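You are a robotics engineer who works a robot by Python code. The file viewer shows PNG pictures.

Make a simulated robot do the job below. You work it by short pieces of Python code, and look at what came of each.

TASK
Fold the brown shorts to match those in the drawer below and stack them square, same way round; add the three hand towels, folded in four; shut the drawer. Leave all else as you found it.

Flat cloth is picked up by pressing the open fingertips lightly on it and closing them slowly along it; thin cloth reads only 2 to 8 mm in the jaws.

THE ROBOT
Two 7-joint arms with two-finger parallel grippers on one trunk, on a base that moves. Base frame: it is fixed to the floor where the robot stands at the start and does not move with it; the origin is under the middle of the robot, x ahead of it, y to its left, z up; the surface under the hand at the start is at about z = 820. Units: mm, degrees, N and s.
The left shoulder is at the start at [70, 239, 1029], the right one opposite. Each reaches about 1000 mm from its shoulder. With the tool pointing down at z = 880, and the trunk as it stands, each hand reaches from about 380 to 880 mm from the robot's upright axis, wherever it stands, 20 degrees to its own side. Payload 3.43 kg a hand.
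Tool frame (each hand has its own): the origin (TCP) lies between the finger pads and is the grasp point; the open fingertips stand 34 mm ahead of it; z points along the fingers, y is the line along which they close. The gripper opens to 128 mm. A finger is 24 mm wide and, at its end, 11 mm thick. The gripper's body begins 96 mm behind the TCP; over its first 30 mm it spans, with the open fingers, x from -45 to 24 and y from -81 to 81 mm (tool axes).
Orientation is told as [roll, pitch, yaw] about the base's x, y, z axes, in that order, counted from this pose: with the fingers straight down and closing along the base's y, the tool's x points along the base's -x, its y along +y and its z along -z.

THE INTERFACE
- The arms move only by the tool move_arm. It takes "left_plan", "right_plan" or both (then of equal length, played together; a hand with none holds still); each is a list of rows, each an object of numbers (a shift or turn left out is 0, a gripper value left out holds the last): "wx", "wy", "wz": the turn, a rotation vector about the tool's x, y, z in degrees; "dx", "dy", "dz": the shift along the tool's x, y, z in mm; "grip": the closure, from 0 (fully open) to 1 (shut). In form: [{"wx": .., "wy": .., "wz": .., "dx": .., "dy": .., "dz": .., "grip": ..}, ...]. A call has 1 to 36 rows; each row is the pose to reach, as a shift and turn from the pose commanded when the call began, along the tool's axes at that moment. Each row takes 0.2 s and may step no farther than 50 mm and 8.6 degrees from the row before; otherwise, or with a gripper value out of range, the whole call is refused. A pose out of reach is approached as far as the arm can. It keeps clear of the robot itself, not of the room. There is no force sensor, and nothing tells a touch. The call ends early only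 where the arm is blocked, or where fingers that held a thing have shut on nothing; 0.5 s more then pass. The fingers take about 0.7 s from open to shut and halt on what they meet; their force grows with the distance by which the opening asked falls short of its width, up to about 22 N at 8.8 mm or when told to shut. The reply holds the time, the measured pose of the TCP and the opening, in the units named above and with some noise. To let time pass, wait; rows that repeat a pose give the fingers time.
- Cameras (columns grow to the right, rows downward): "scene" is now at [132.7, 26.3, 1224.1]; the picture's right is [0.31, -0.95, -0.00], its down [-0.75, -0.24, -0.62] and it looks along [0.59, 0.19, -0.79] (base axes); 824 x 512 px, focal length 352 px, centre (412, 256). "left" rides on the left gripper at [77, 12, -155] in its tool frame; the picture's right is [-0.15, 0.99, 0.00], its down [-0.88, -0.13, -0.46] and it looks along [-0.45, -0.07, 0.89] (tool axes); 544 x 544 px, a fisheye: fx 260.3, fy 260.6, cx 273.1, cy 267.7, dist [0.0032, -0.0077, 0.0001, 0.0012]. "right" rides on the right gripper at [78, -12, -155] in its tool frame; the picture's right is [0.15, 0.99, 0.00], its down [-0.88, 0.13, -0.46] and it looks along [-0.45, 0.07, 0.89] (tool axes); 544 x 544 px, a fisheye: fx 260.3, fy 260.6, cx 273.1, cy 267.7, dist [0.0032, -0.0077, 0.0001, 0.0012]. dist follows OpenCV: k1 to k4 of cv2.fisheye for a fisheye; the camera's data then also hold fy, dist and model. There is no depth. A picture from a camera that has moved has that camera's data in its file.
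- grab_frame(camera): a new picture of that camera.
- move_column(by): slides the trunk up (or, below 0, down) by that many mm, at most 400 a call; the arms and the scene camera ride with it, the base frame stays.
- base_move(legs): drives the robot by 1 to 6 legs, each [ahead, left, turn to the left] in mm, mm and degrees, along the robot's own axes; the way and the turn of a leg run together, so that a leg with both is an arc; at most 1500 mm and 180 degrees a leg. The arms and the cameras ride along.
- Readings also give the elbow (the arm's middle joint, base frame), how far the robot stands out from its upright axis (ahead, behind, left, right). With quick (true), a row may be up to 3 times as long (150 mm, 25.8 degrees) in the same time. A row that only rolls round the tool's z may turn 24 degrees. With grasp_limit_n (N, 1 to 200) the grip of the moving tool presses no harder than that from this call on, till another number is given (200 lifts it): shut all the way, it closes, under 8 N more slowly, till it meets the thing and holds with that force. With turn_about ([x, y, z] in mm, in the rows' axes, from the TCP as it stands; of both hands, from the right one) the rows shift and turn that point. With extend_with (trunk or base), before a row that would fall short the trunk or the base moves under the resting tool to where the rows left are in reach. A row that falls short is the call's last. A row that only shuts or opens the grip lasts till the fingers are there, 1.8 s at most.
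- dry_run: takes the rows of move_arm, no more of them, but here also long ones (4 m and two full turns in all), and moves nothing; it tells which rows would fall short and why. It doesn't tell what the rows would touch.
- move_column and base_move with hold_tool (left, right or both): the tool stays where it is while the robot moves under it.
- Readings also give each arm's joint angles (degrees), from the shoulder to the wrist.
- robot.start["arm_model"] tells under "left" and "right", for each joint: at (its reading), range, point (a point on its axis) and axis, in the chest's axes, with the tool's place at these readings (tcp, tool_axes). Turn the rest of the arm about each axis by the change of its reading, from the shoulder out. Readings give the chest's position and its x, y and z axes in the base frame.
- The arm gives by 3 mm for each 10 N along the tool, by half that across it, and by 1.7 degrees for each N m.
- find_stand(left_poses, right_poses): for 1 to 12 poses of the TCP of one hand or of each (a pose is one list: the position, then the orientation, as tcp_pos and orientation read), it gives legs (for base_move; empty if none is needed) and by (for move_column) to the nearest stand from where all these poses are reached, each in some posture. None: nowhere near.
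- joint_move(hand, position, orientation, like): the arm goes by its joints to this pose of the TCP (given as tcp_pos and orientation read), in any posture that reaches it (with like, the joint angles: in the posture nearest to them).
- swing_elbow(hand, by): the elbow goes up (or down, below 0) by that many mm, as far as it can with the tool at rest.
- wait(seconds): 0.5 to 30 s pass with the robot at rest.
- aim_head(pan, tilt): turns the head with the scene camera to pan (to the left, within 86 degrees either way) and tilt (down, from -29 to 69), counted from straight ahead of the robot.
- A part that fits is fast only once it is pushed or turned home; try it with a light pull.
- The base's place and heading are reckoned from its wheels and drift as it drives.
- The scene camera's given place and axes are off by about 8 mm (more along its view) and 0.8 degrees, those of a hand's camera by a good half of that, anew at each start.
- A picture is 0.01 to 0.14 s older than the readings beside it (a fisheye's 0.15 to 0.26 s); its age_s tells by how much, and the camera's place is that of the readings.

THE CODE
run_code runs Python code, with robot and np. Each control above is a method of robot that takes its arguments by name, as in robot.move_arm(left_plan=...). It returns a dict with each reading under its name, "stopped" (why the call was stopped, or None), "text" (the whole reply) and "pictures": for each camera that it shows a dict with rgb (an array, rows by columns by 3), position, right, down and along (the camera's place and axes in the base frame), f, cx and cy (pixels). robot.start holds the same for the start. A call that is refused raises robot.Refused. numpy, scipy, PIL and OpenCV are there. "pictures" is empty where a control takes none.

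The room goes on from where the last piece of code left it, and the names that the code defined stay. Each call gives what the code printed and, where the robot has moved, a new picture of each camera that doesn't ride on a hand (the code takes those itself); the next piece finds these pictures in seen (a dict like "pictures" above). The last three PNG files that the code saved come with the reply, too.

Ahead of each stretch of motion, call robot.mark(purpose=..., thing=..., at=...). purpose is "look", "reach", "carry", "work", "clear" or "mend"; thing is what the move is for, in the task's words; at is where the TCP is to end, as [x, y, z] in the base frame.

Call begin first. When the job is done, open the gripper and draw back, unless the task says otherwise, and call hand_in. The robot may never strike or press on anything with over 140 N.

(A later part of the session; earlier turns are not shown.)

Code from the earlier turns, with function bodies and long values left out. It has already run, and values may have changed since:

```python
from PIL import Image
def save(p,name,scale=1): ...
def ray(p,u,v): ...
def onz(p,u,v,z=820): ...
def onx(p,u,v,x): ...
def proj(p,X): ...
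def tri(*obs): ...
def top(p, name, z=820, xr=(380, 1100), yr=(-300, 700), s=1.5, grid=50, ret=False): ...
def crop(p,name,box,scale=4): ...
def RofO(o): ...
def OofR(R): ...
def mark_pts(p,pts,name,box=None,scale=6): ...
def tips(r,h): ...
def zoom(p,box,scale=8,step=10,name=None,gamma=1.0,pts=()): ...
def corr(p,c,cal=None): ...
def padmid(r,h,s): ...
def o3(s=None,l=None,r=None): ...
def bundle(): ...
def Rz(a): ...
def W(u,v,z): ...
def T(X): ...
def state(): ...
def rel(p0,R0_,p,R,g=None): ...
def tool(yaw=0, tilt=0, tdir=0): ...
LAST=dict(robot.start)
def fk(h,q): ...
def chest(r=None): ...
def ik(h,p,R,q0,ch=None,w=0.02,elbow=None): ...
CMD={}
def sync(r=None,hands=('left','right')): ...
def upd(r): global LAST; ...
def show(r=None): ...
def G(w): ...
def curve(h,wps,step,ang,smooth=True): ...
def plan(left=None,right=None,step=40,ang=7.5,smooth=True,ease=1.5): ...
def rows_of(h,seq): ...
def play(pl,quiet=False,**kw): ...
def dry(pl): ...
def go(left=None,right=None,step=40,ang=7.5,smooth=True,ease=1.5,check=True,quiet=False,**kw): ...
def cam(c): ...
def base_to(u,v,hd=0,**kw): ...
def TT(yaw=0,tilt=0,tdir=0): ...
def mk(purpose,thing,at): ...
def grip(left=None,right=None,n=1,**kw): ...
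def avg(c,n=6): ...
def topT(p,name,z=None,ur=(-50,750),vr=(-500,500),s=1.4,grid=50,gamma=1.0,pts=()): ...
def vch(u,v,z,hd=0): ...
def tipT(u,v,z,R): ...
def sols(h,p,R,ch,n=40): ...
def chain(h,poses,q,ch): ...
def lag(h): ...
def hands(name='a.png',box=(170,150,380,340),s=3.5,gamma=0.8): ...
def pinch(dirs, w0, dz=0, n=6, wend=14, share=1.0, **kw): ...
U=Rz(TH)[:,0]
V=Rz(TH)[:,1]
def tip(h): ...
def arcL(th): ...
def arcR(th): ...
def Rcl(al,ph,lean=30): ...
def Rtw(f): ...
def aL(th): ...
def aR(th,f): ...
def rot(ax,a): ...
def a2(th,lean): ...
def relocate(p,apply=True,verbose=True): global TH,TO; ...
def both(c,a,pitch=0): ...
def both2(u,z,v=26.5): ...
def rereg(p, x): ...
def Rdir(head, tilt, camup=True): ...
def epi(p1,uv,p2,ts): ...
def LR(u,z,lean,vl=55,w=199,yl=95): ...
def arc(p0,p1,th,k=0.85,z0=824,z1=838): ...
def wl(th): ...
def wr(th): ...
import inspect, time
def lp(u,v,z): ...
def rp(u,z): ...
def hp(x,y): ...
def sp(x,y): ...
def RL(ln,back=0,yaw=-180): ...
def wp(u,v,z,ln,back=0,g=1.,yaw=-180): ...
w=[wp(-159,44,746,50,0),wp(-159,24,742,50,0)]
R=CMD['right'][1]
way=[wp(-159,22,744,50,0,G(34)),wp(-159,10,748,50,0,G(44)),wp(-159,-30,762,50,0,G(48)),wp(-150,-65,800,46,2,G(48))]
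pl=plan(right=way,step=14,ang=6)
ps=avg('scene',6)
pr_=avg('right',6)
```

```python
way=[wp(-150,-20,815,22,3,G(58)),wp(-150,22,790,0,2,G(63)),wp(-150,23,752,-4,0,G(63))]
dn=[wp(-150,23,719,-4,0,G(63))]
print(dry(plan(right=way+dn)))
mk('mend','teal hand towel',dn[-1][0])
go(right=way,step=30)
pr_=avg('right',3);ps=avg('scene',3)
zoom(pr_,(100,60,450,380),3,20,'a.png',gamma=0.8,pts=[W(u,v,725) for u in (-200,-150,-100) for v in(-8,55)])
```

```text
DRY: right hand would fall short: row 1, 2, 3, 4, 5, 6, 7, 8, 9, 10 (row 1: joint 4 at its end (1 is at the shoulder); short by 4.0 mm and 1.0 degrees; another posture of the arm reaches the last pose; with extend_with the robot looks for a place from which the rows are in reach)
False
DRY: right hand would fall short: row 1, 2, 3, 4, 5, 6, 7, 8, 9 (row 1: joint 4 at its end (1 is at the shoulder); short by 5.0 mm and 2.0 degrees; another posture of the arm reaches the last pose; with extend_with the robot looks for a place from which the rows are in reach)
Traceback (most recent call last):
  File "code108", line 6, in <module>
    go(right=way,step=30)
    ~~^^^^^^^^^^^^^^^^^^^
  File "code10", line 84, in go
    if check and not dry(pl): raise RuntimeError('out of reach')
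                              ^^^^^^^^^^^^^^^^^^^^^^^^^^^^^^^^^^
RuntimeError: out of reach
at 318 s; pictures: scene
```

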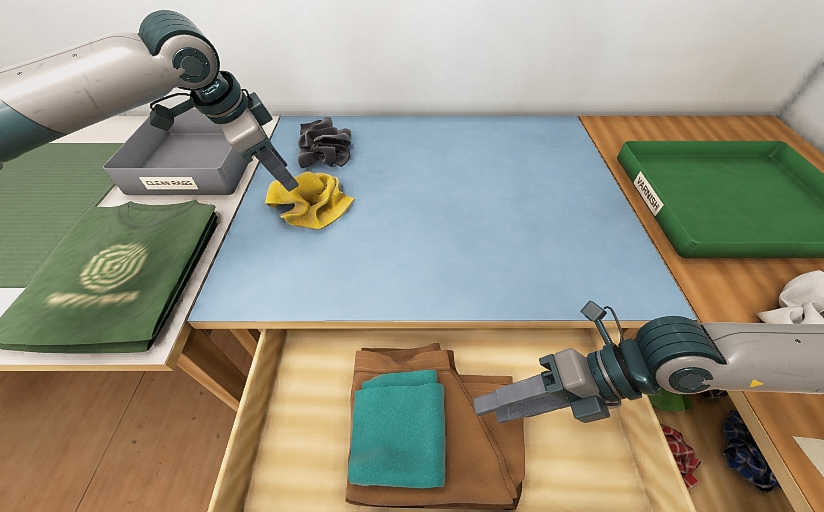

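```python
def wd(w,h='right'):
    b=LAST['robot x, y, heading'];s=T([b[0],b[1],0])+[70,239 if h=='left' else -239,0];s[2]=LAST['chest position'][2]+21
    return round(float(np.linalg.norm(T(w[0]-w[1][:,2]*236)-s)))
way=[wp(-145,-45,792,38,9,G(54)),wp(-145,-10,785,22,14,G(58)),wp(-148,18,775,6,9,G(63)),wp(-150,23,752,-4,1,G(63))]
dn=[wp(-150,23,719,-4,0,G(63))]
print([wd(w) for w in way+dn],dry(plan(right=way+dn)))
mk('mend','teal hand towel',dn[-1][0])
go(right=way,step=30)
pr_=avg('right',3);ps=avg('scene',3)
zoom(pr_,(100,60,450,380),3,20,'a.png',gamma=0.8,pts=[W(u,v,725) for u in (-200,-150,-100) for v in(-8,55)])
```

```text
[349, 363, 370, 378, 392] True
left T [230.8 300.2 984.8] o [ 10.3 -17.3 -61.6] w 47.1 q [ 88.  48. -82. 100.  82. -78.  -7.] elbowT [ -72.  586. 1172.]
right T [-148.6   25.7  785.6] o [   3.9   -1.2 -180. ] w 63.4 q [  78.   12. -110.  135. -112.   86.  126.] elbowT [  28. -243. 1076.]
t 321.1 baseT [-459.7   52.9] -0.2 chest z 1177.6 stopped None
at 321 s; pictures: scene, a.png
```

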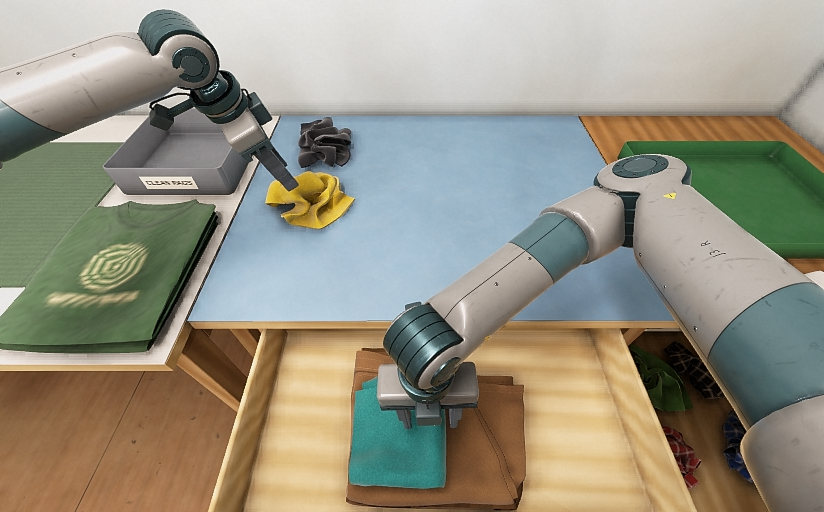

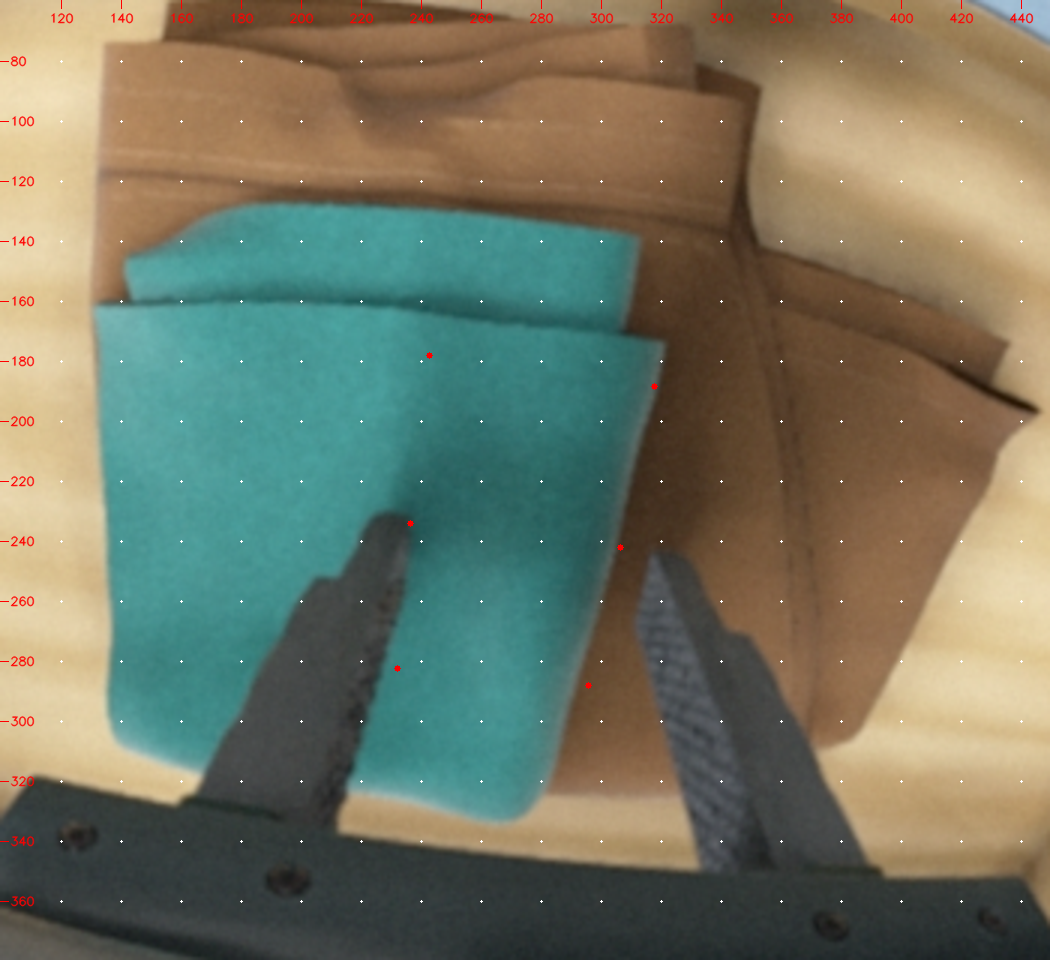

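```python
go(right=[wp(-150,22.5,719,-4,0,G(63))],step=15,quiet=True)
print(lag('right'))
Rg=CMD['right'][1]
d=Rg[:,1]*(1 if Rg[:,1]@V>0 else -1)
pinch({'right':d},63,n=6,wend=20,share=0.85)
print(LAST['right_grip_width'],lag('right'))
p1=avg('right',2)
t0=T(CMD['right'][0]+CMD['right'][1][:,2]*34);print(t0)
up=[wp(-150,t0[1]+8,t0[2]+35,0,2),wp(-150,t0[1]+40,t0[2]+80,8,5),wp(-150,125,845,18,7)]
print([wd(w) for w in up])
mk('mend','teal hand towel',up[-1][0])
go(right=up,step=22)
p2=avg('right',3)
Image.fromarray(np.hstack([zoom(p1,(110,80,400,350),3,0,gamma=0.8),zoom(p2,(130,80,420,350),3,20,gamma=0.8)])).save('a.png')
ps=avg('scene',3);zoom(ps,(300,330,560,512),5,20,'b.png',gamma=0.8)
```

```text
[ 0.2 -0.   2. ]
12.7 [-0.7 -1.   2.2]
[-150.    47.1  717.3]
[389, 378, 369]
left T [230.8 300.3 984.8] o [ 10.3 -17.3 -61.6] w 47.1 q [ 88.  48. -82. 100.  82. -78.  -7.] elbowT [ -72.  586. 1172.]
right T [-145.3  115.1  877. ] o [ -17.8   -6.9 -177.9] w 12.0 q [  79.   14.  -95.  136. -106.   73.  121.] elbowT [  30. -260. 1097.]
t 327.3 baseT [-459.7   52.9] -0.3 chest z 1177.4 stopped None
at 329 s; pictures: scene, a.png, b.png
```

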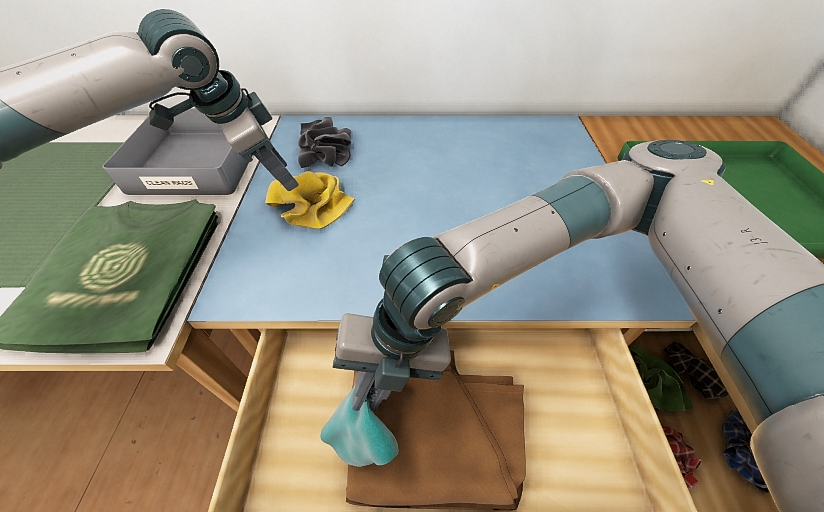

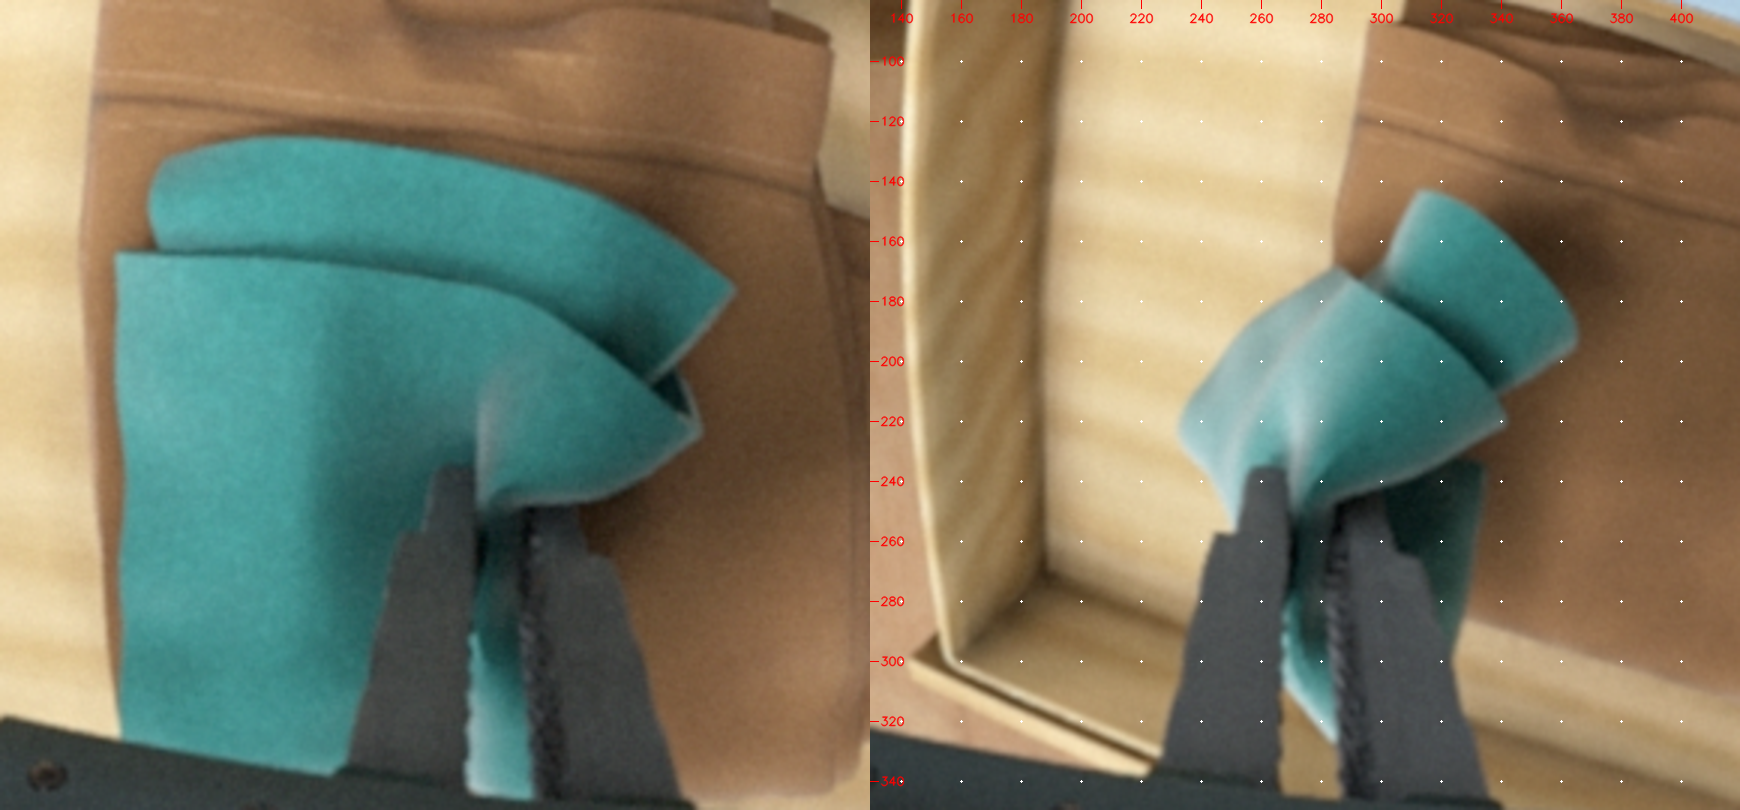

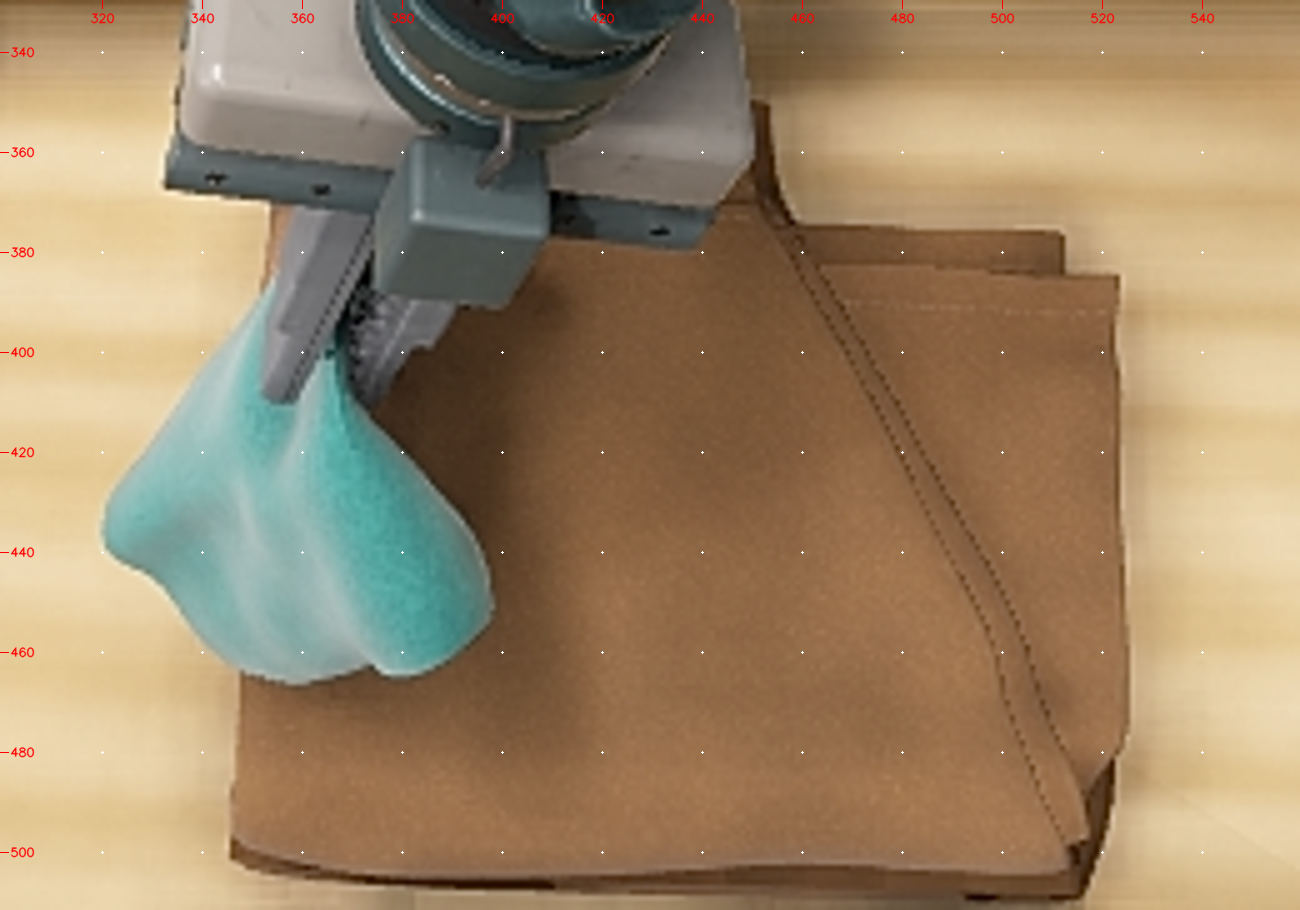

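```python
lay=[wp(-150,170,848,34,8),wp(-151,190,830,45,7),wp(-152,160,815,48,7),wp(-153,120,798,49,5),wp(-154,80,768,50,2),wp(-155,44,740,50,0)]
print([wd(w) for w in lay])
mk('mend','teal hand towel',lay[-1][0])
go(right=lay,step=20,ang=6)
pr_=avg('right',3);ps=avg('scene',3)
zoom(pr_,(100,60,450,380),3,20,'a.png',gamma=0.8)
zoom(ps,(300,330,560,512),5,20,'b.png',gamma=0.8)
```

```text
[369, 375, 369, 358, 360, 370]
left T [230.9 299.3 985. ] o [ 10.3 -17.3 -61.7] w 47.1 q [ 88.  48. -82. 100.  82. -78.  -7.] elbowT [ -72.  586. 1172.]
right T [-155.1   18.2  761.8] o [ -49.9    0.  -179.9] w 11.7 q [  50.   50. -101.  138. -144.   33.   96.] elbowT [-159. -494.  980.]
t 333.1 baseT [-459.7   52.9] -0.3 chest z 1176.6 stopped None
at 334 s; pictures: scene, a.png, b.png
```

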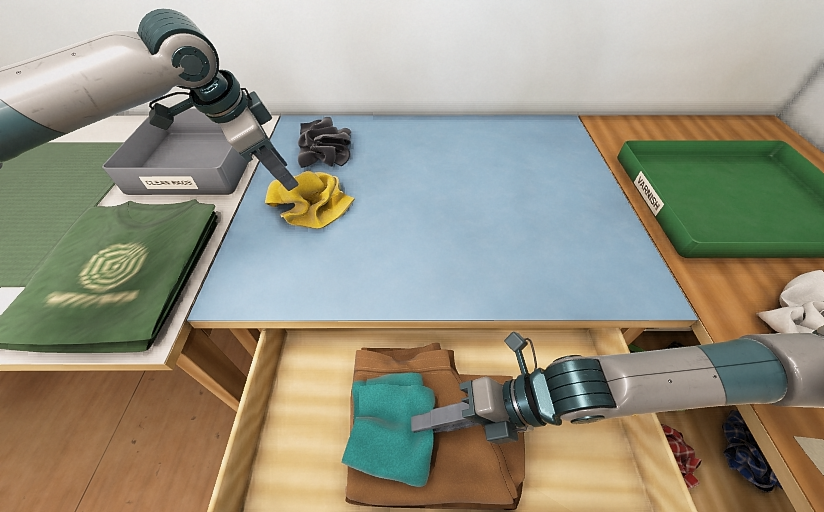

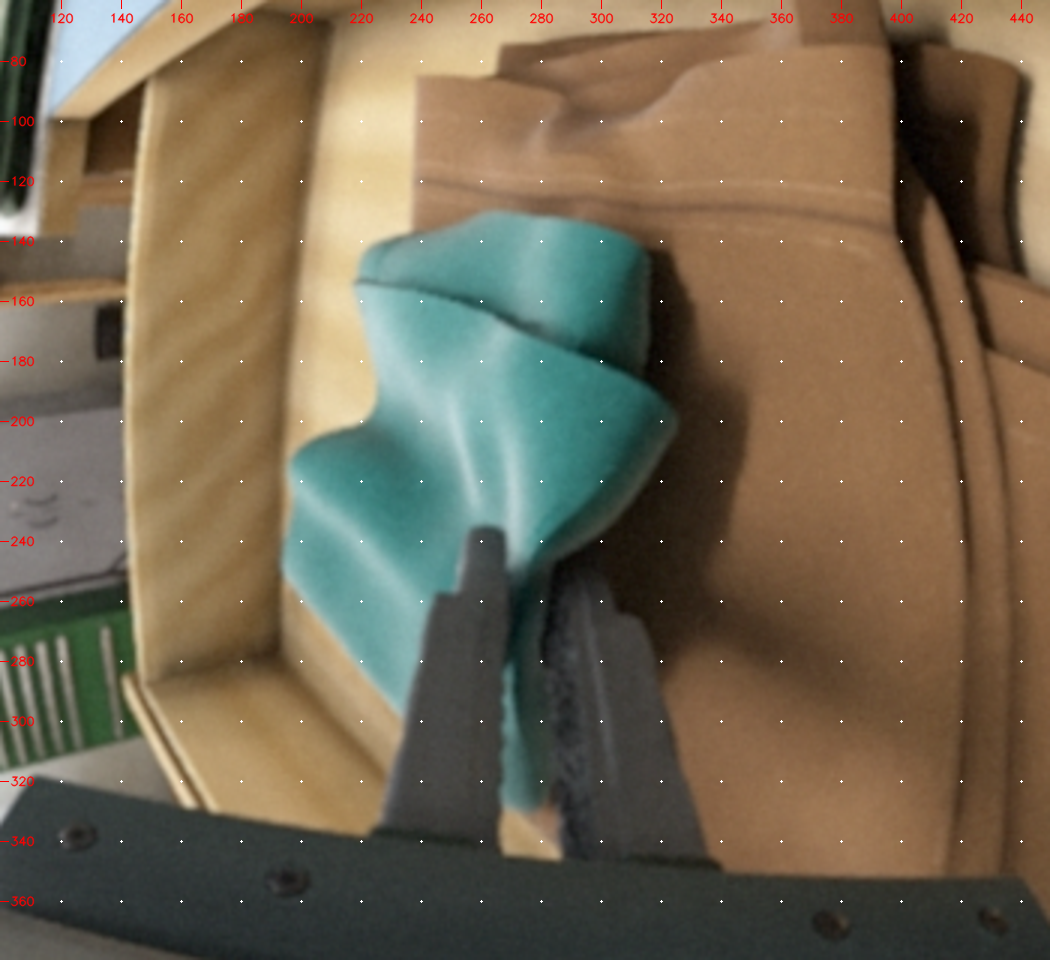

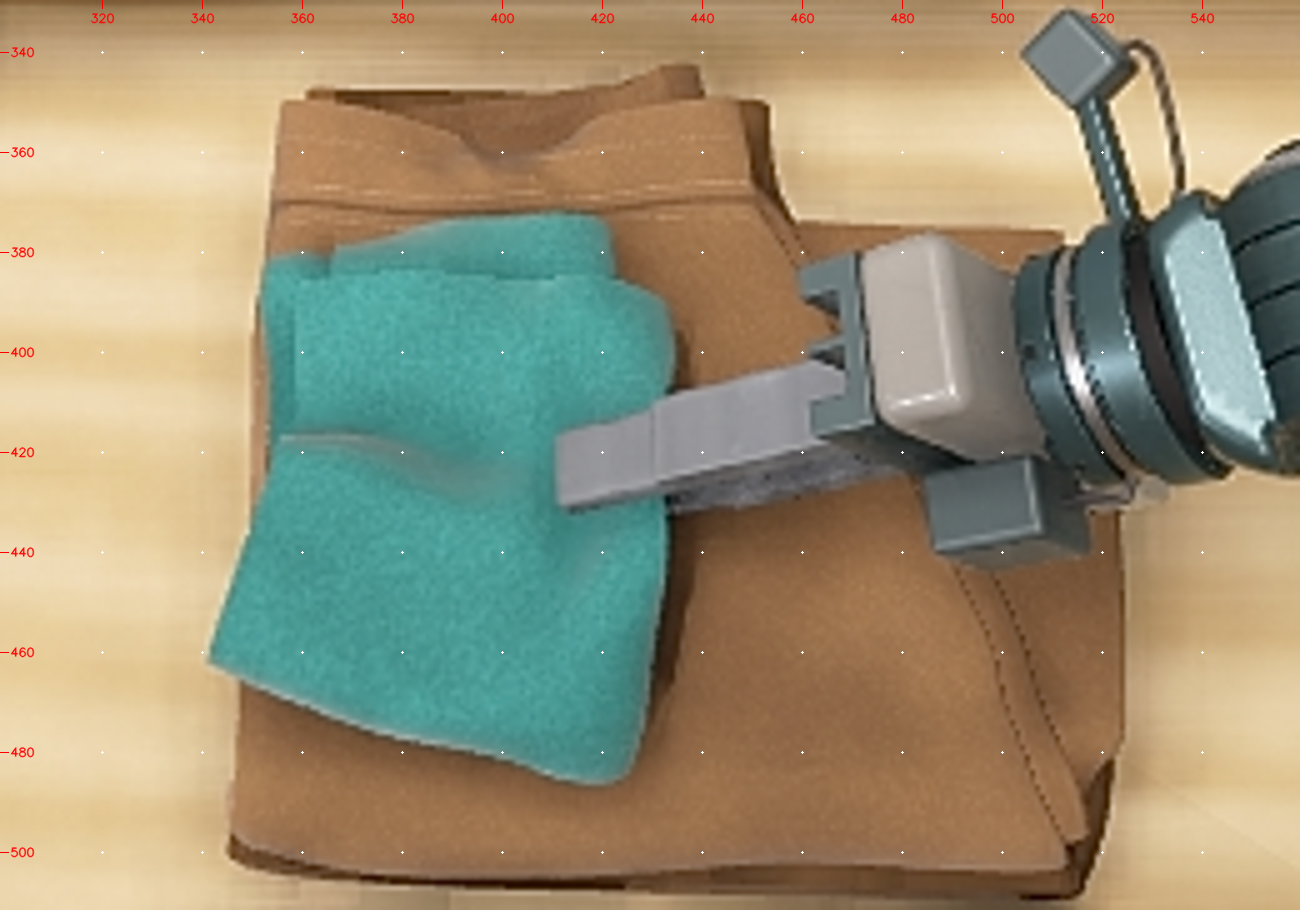

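```python
R=CMD['right'][1]
way=[wp(-156,32,740,50,0,1.),wp(-156,30,742,50,0,G(26)),wp(-156,20,746,50,0,G(42)),wp(-156,-20,760,50,0,G(46)),wp(-150,-50,788,46,5,G(46))]
mk('clear','teal hand towel',way[-1][0])
pl=plan(right=way[:1],step=8)
pl['right']+=[(way[1][0],R,G(20)),(way[1][0],R,G(30))]
c0=CMD['right'];CMD['right']=pl['right'][-1];p2=plan(right=way[2:],step=14,ang=6);CMD['right']=c0
pl['right']+=p2['right']
print(dry(pl));play(pl)
pr_=avg('right',4);ps=avg('scene',4)
zoom(pr_,(170,100,340,310),5,10,'a.png',gamma=0.8)
zoom(ps,(330,355,460,500),7,10,'b.png',gamma=0.8)
```

```text
True
left T [230.8 299.  985. ] o [ 10.3 -17.3 -61.7] w 47.1 q [ 88.  48. -82. 100.  82. -78.  -7.] elbowT [ -72.  586. 1172.]
right T [-147.1  -74.5  811.4] o [ -46.2   -3.6 -176.5] w 45.2 q [  74.   63. -118.  141. -111.   26.   72.] elbowT [-175. -554. 1103.]
t 342.1 baseT [-459.7   52.9] -0.3 chest z 1177.2 stopped None
at 342 s; pictures: scene, a.png, b.png
```

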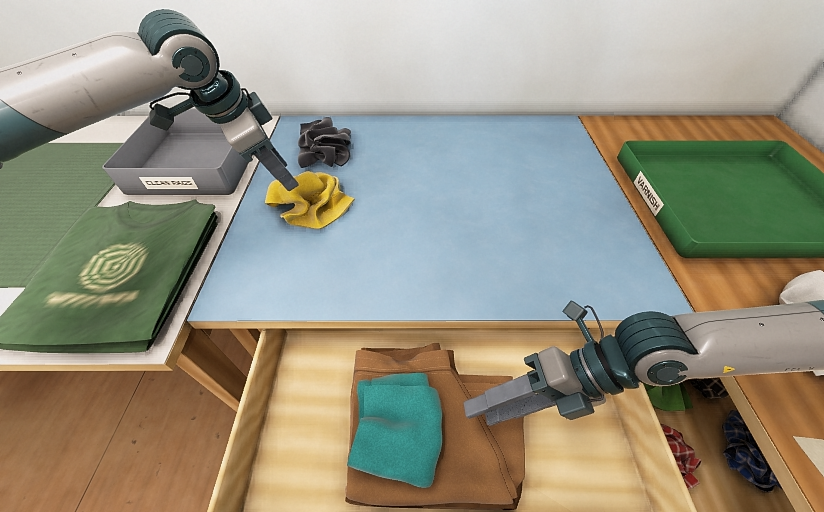

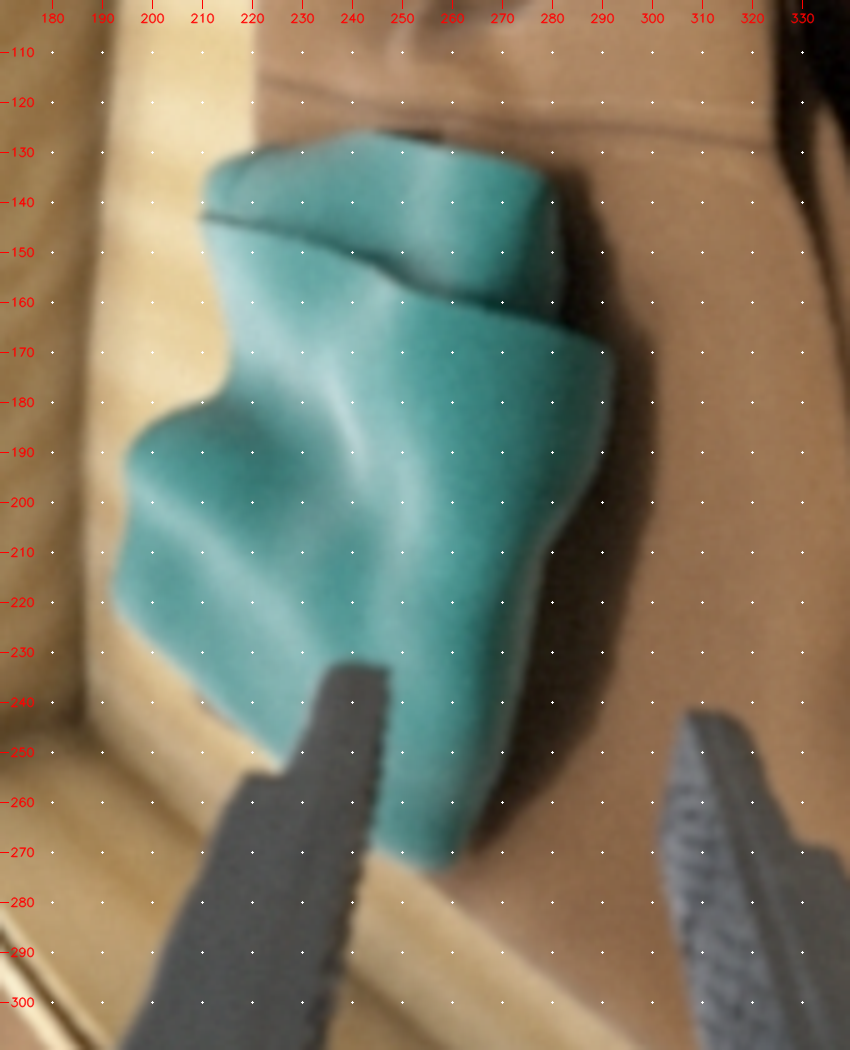

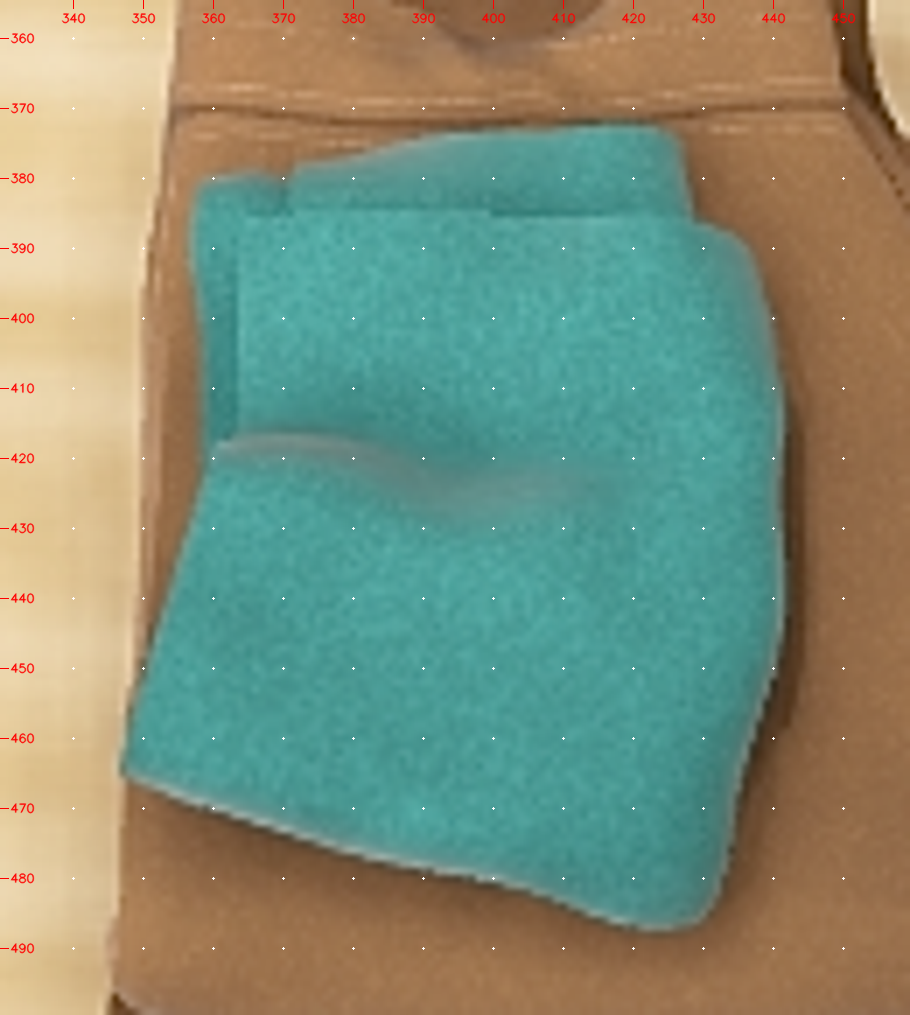

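```python
pl_=avg('left',6);ps=avg('scene',6)
zoom(pl_,(150,60,470,330),3.6,20,'a.png',gamma=0.8)
zoom(ps,(255,105,370,240),8,10,'b.png',gamma=0.7)
topT(pl_,'t.png',z=823,ur=(180,470),vr=(130,460),s=3,gamma=0.8)
```

```text
at 342 s; pictures: a.png, b.png, t.png
```

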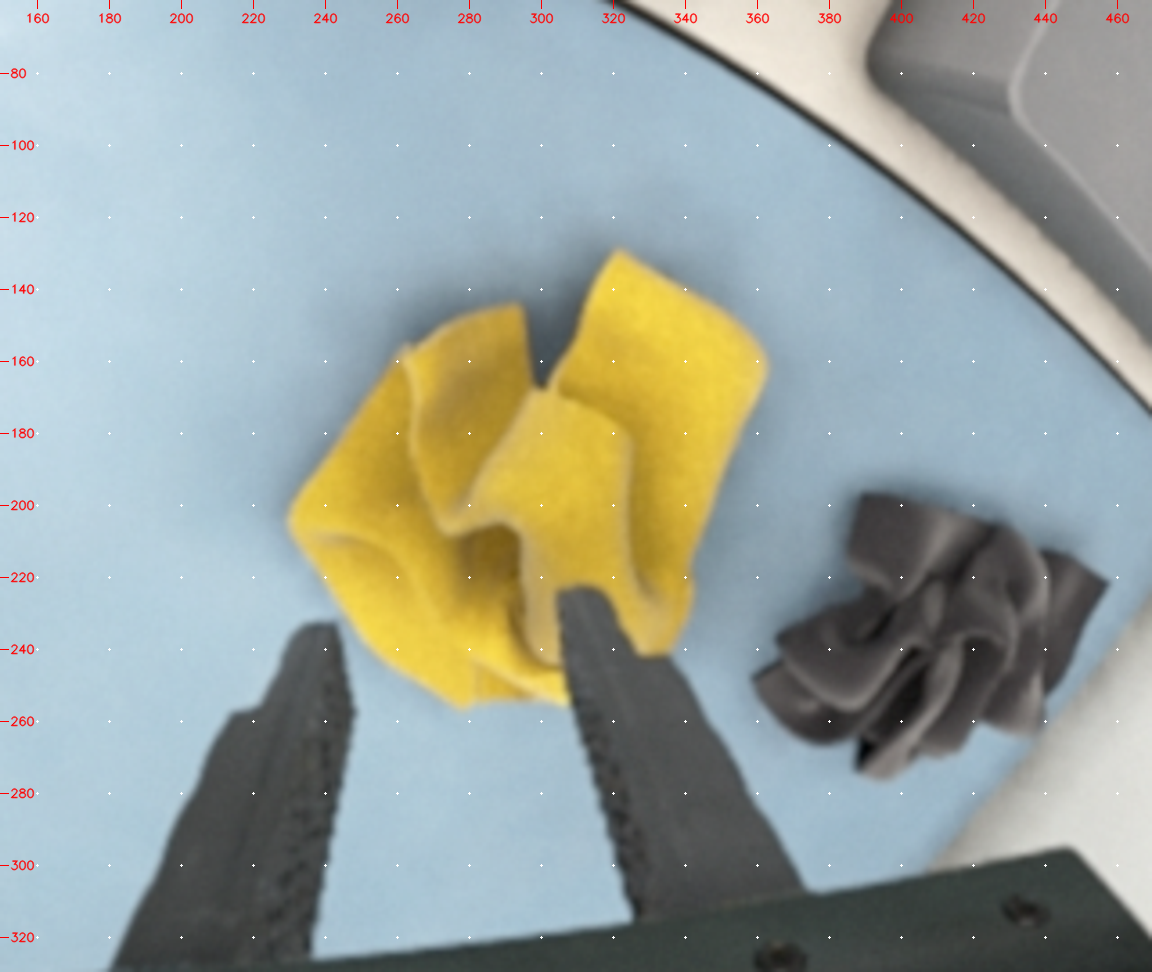

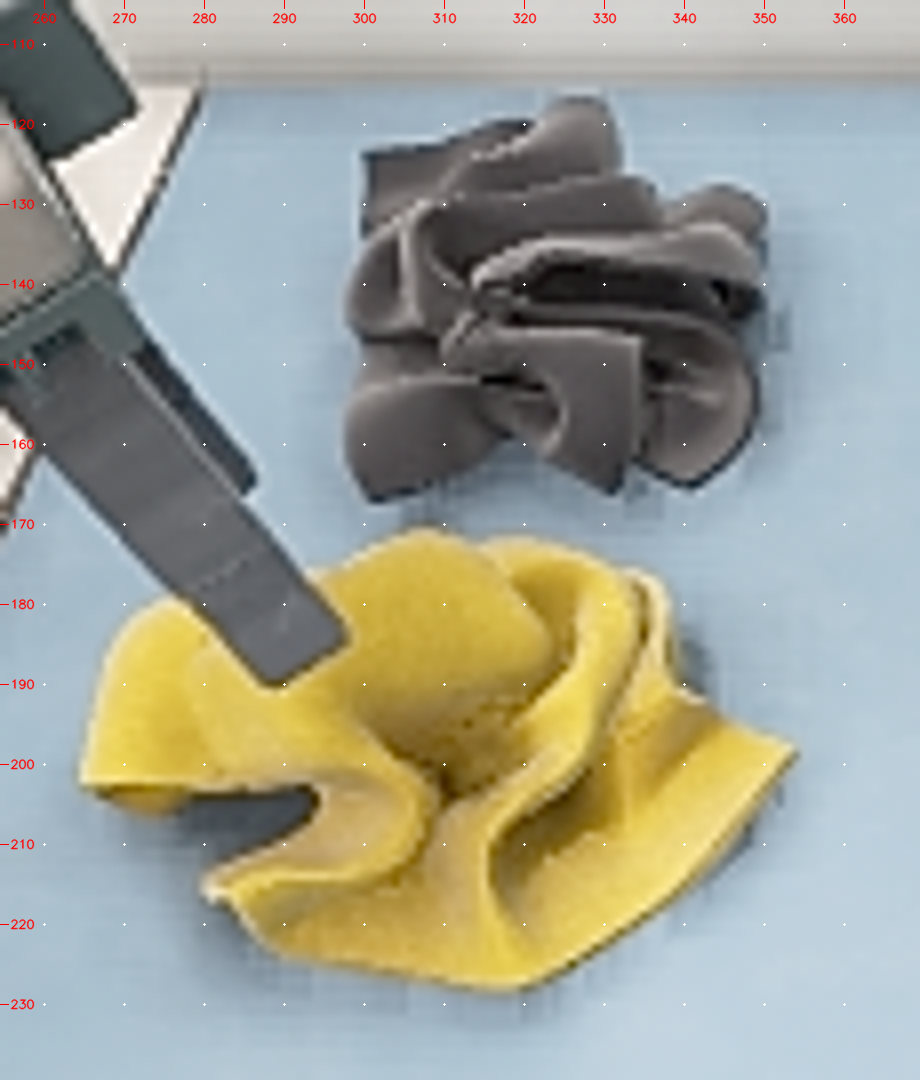

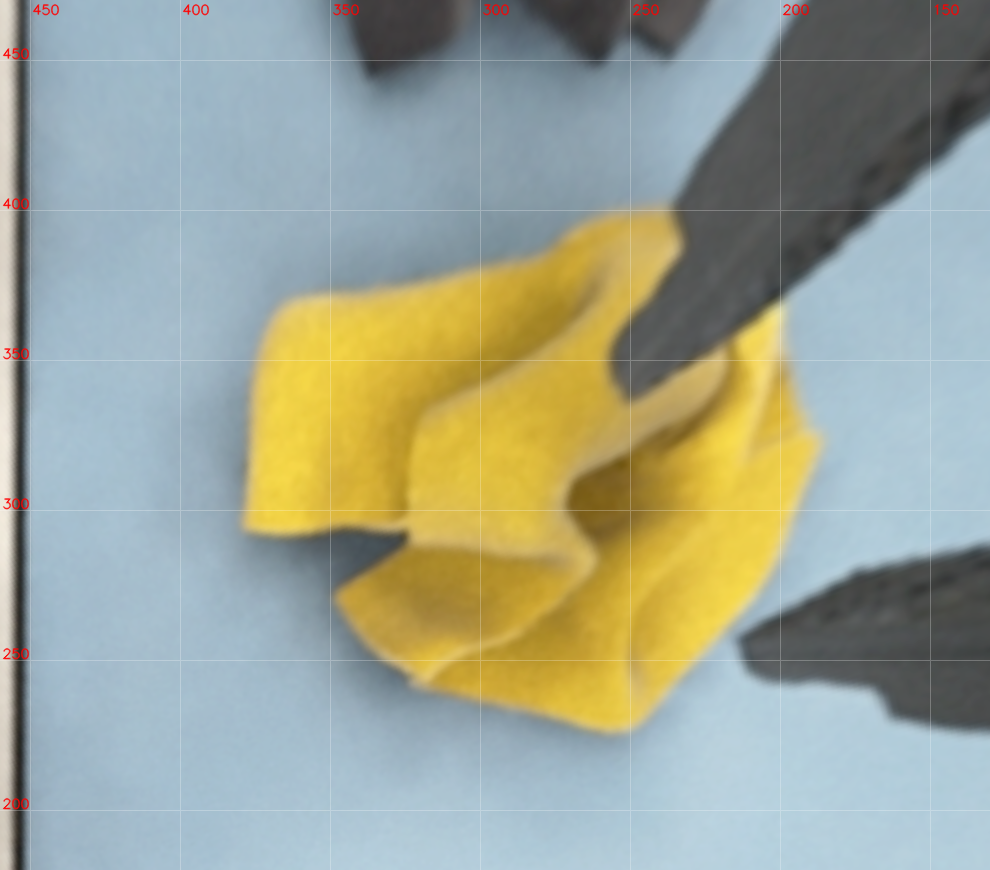

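```python
for h in('left','right'):
    am=robot.start['arm_model'][h]
    try: print(h,[ (np.round(j['range'])).tolist() for j in am['joints']])
    except Exception as e: print(am.keys() if hasattr(am,'keys') else type(am)); print(str(am)[:600])
for nm,s_,l_ in [('A',(354.3,198),(278,256.5)),('bend',(318,228),(229.5,203)),('peak',(279.8,215.5),(262,155)),('D',(264.5,201.5),(321.5,128.5))]:
    X,e=tri((ps,*s_),(pl_,*l_));print(nm,T(X),e)
print([T(onz(ps,*q,823)) for q in [(354.3,198),(348,207),(340,215.5),(343,192.5),(333,208),(338,198)]])
print(T(onz(pl_,294,144,823)))
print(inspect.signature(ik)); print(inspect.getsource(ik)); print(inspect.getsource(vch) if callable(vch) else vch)
```

```text
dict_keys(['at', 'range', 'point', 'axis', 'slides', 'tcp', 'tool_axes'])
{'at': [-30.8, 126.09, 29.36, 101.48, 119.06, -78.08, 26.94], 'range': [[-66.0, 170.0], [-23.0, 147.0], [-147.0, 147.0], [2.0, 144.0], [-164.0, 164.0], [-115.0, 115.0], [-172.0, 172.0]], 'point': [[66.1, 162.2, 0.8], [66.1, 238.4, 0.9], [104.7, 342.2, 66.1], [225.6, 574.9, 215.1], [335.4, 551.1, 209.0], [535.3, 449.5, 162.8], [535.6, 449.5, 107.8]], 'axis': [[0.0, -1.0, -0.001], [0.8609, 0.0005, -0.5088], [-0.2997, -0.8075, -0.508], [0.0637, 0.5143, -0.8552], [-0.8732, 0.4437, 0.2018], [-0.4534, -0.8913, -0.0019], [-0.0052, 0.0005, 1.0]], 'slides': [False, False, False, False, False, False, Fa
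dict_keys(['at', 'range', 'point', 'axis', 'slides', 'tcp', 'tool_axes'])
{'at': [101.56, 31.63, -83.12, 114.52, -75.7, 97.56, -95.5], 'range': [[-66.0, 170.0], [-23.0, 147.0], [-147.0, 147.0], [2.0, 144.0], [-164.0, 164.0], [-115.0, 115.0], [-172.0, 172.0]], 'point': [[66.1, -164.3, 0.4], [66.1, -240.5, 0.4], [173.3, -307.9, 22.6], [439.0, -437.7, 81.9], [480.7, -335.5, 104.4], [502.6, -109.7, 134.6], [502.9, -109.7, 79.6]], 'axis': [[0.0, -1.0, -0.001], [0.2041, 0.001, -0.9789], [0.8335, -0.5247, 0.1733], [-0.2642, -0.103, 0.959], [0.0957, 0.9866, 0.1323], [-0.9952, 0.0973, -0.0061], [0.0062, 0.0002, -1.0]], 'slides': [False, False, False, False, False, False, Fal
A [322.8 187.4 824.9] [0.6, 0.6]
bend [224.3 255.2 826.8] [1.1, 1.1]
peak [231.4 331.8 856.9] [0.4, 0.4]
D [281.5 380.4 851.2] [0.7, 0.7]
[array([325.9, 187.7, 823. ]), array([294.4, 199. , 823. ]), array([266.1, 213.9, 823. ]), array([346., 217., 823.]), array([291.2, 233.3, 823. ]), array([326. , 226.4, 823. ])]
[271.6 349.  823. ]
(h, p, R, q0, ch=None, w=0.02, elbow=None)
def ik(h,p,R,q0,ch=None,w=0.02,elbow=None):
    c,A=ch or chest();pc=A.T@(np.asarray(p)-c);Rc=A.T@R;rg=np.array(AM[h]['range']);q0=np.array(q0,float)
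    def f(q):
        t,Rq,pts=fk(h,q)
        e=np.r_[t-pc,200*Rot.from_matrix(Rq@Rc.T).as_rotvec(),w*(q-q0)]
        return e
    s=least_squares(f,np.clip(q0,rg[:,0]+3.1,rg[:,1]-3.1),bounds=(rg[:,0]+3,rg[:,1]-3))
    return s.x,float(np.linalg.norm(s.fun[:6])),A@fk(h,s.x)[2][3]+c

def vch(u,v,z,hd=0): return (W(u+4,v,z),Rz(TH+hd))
at 342 s; pictures: none, as the robot has not moved
```

```python
n=np.array([np.cos(np.radians(67)),np.sin(np.radians(67))]);cA=np.array([304.6,195])+15*n
RA=TT(-203,3,-23)
Rm1=TT(-110,14,-20);Rm2=TT(-165,7,-20)
Lw=[(tipT(255,262,945,Rm1),Rm1,G(44)),(tipT(285,222,925,Rm2),Rm2,G(40)),(tipT(*(cA-14*n),885,RA),RA,G(36))]
Rr1=rot(U,46)@rot(V,8)@TT(-170,0,0);Rr2=TT(-135,52,85);Rr3=Rdir(80,62)
Rw=[(tipT(-95,-75,865,Rr1),Rr1,G(48)),(tipT(40,-110,945,Rr2),Rr2,G(50)),(tipT(205,-70,1000,Rr3),Rr3,G(50))]
print([wd(w) for w in Rw],[wd(w,'left') for w in Lw])
mk('reach','yellow hand towel',tipT(*cA,821,RA))
go(left=Lw,right=Rw,step=42,ang=8)
pl_=avg('left',4);pr_=avg('right',3)
zoom(pl_,(130,130,430,380),4,20,'a.png',gamma=0.8,pts=[W(*(cA+k*n),823) for k in(-18,18)])
topT(pl_,'t.png',z=824,ur=(230,400),vr=(140,300),s=5,gamma=0.8,grid=10,pts=[cA+k*n for k in(-18,18,29)])
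```

```text
[372, 442, 570] [583, 646, 689]
left T [303.9 197.4 918. ] o [  0.2   2.9 157.1] w 38.0 q [  88.   21.  -91.   66.   88.  -86. -158.] elbowT [  25.  417. 1167.]
right T [ 199.9 -100.  1016. ] o [  -0.3   62.2 -100.2] w 48.4 q [ 81.  54. -85.  97. -46.  44. -59.] elbowT [-108. -513. 1138.]
t 347.6 baseT [-459.7   52.9] -0.3 chest z 1177.6 stopped None
at 348 s; pictures: scene, a.png, t.png
```

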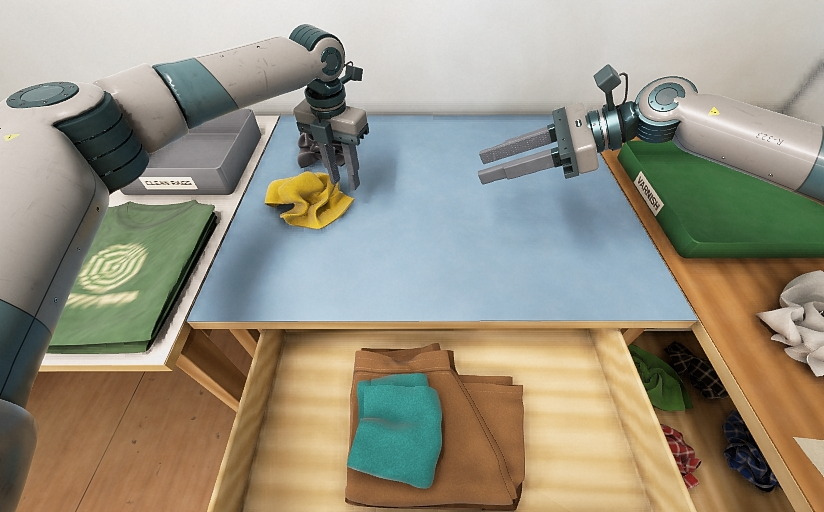

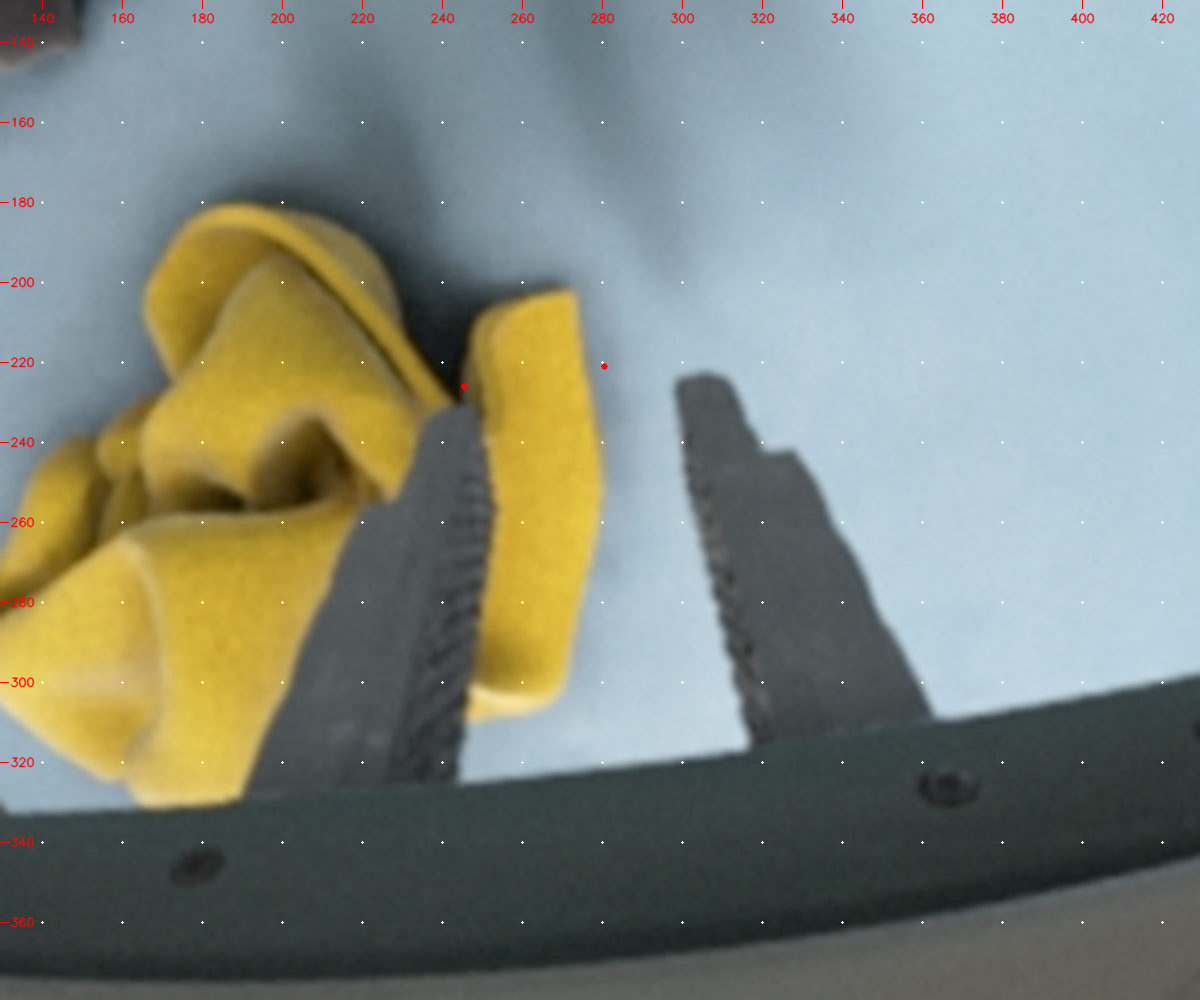

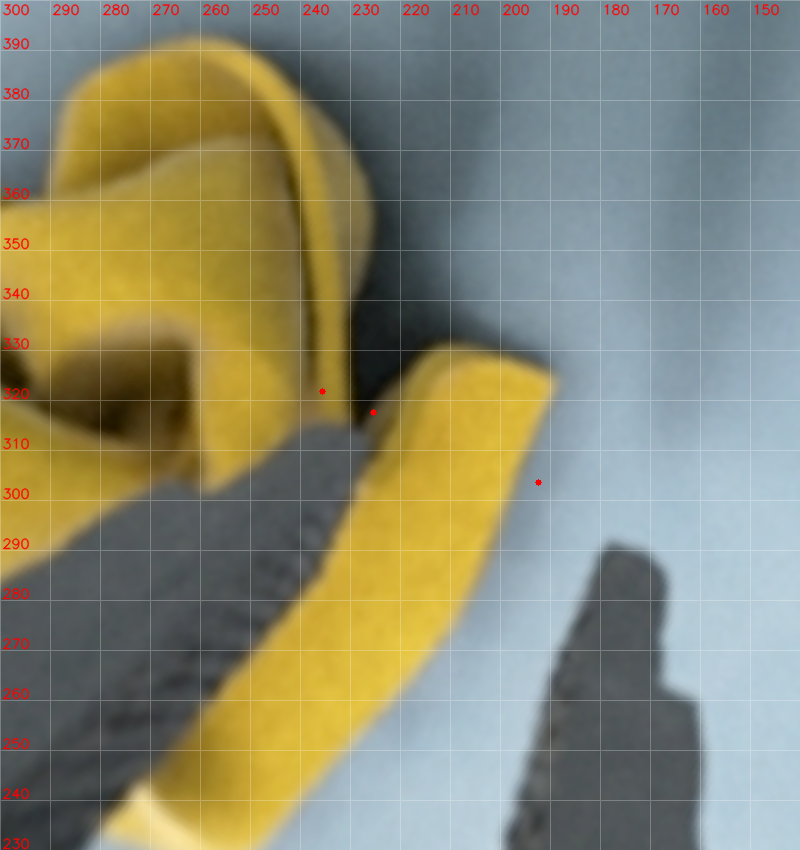

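```python
cA=np.array([302.5,198])+13*n
way=[(tipT(*(cA-9*n),850,RA),RA,G(34)),(tipT(*(cA-3*n),831,RA),RA,G(34)),(tipT(*cA,820.3,RA),RA,G(34))]
go(left=way,step=20,quiet=True)
print(lag('left'),LAST['left_grip_width'])
p0=avg('left',2)
mk('work','yellow hand towel',CMD['left'][0])
pinch({'left':U*n[0]+V*n[1]},34,n=5,wend=13)
print(lag('left'),LAST['left_grip_width'])
p1=avg('left',2)
Image.fromarray(np.hstack([zoom(p0,(170,150,380,340),4,0,gamma=0.8),zoom(p1,(170,150,380,340),4,0,gamma=0.8)])).save('a.png')
```

```text
[ 1.7 -0.2  4.8] 34.6
[ 0.9 -2.3  4.5] 6.5
at 351 s; pictures: scene, a.png
```

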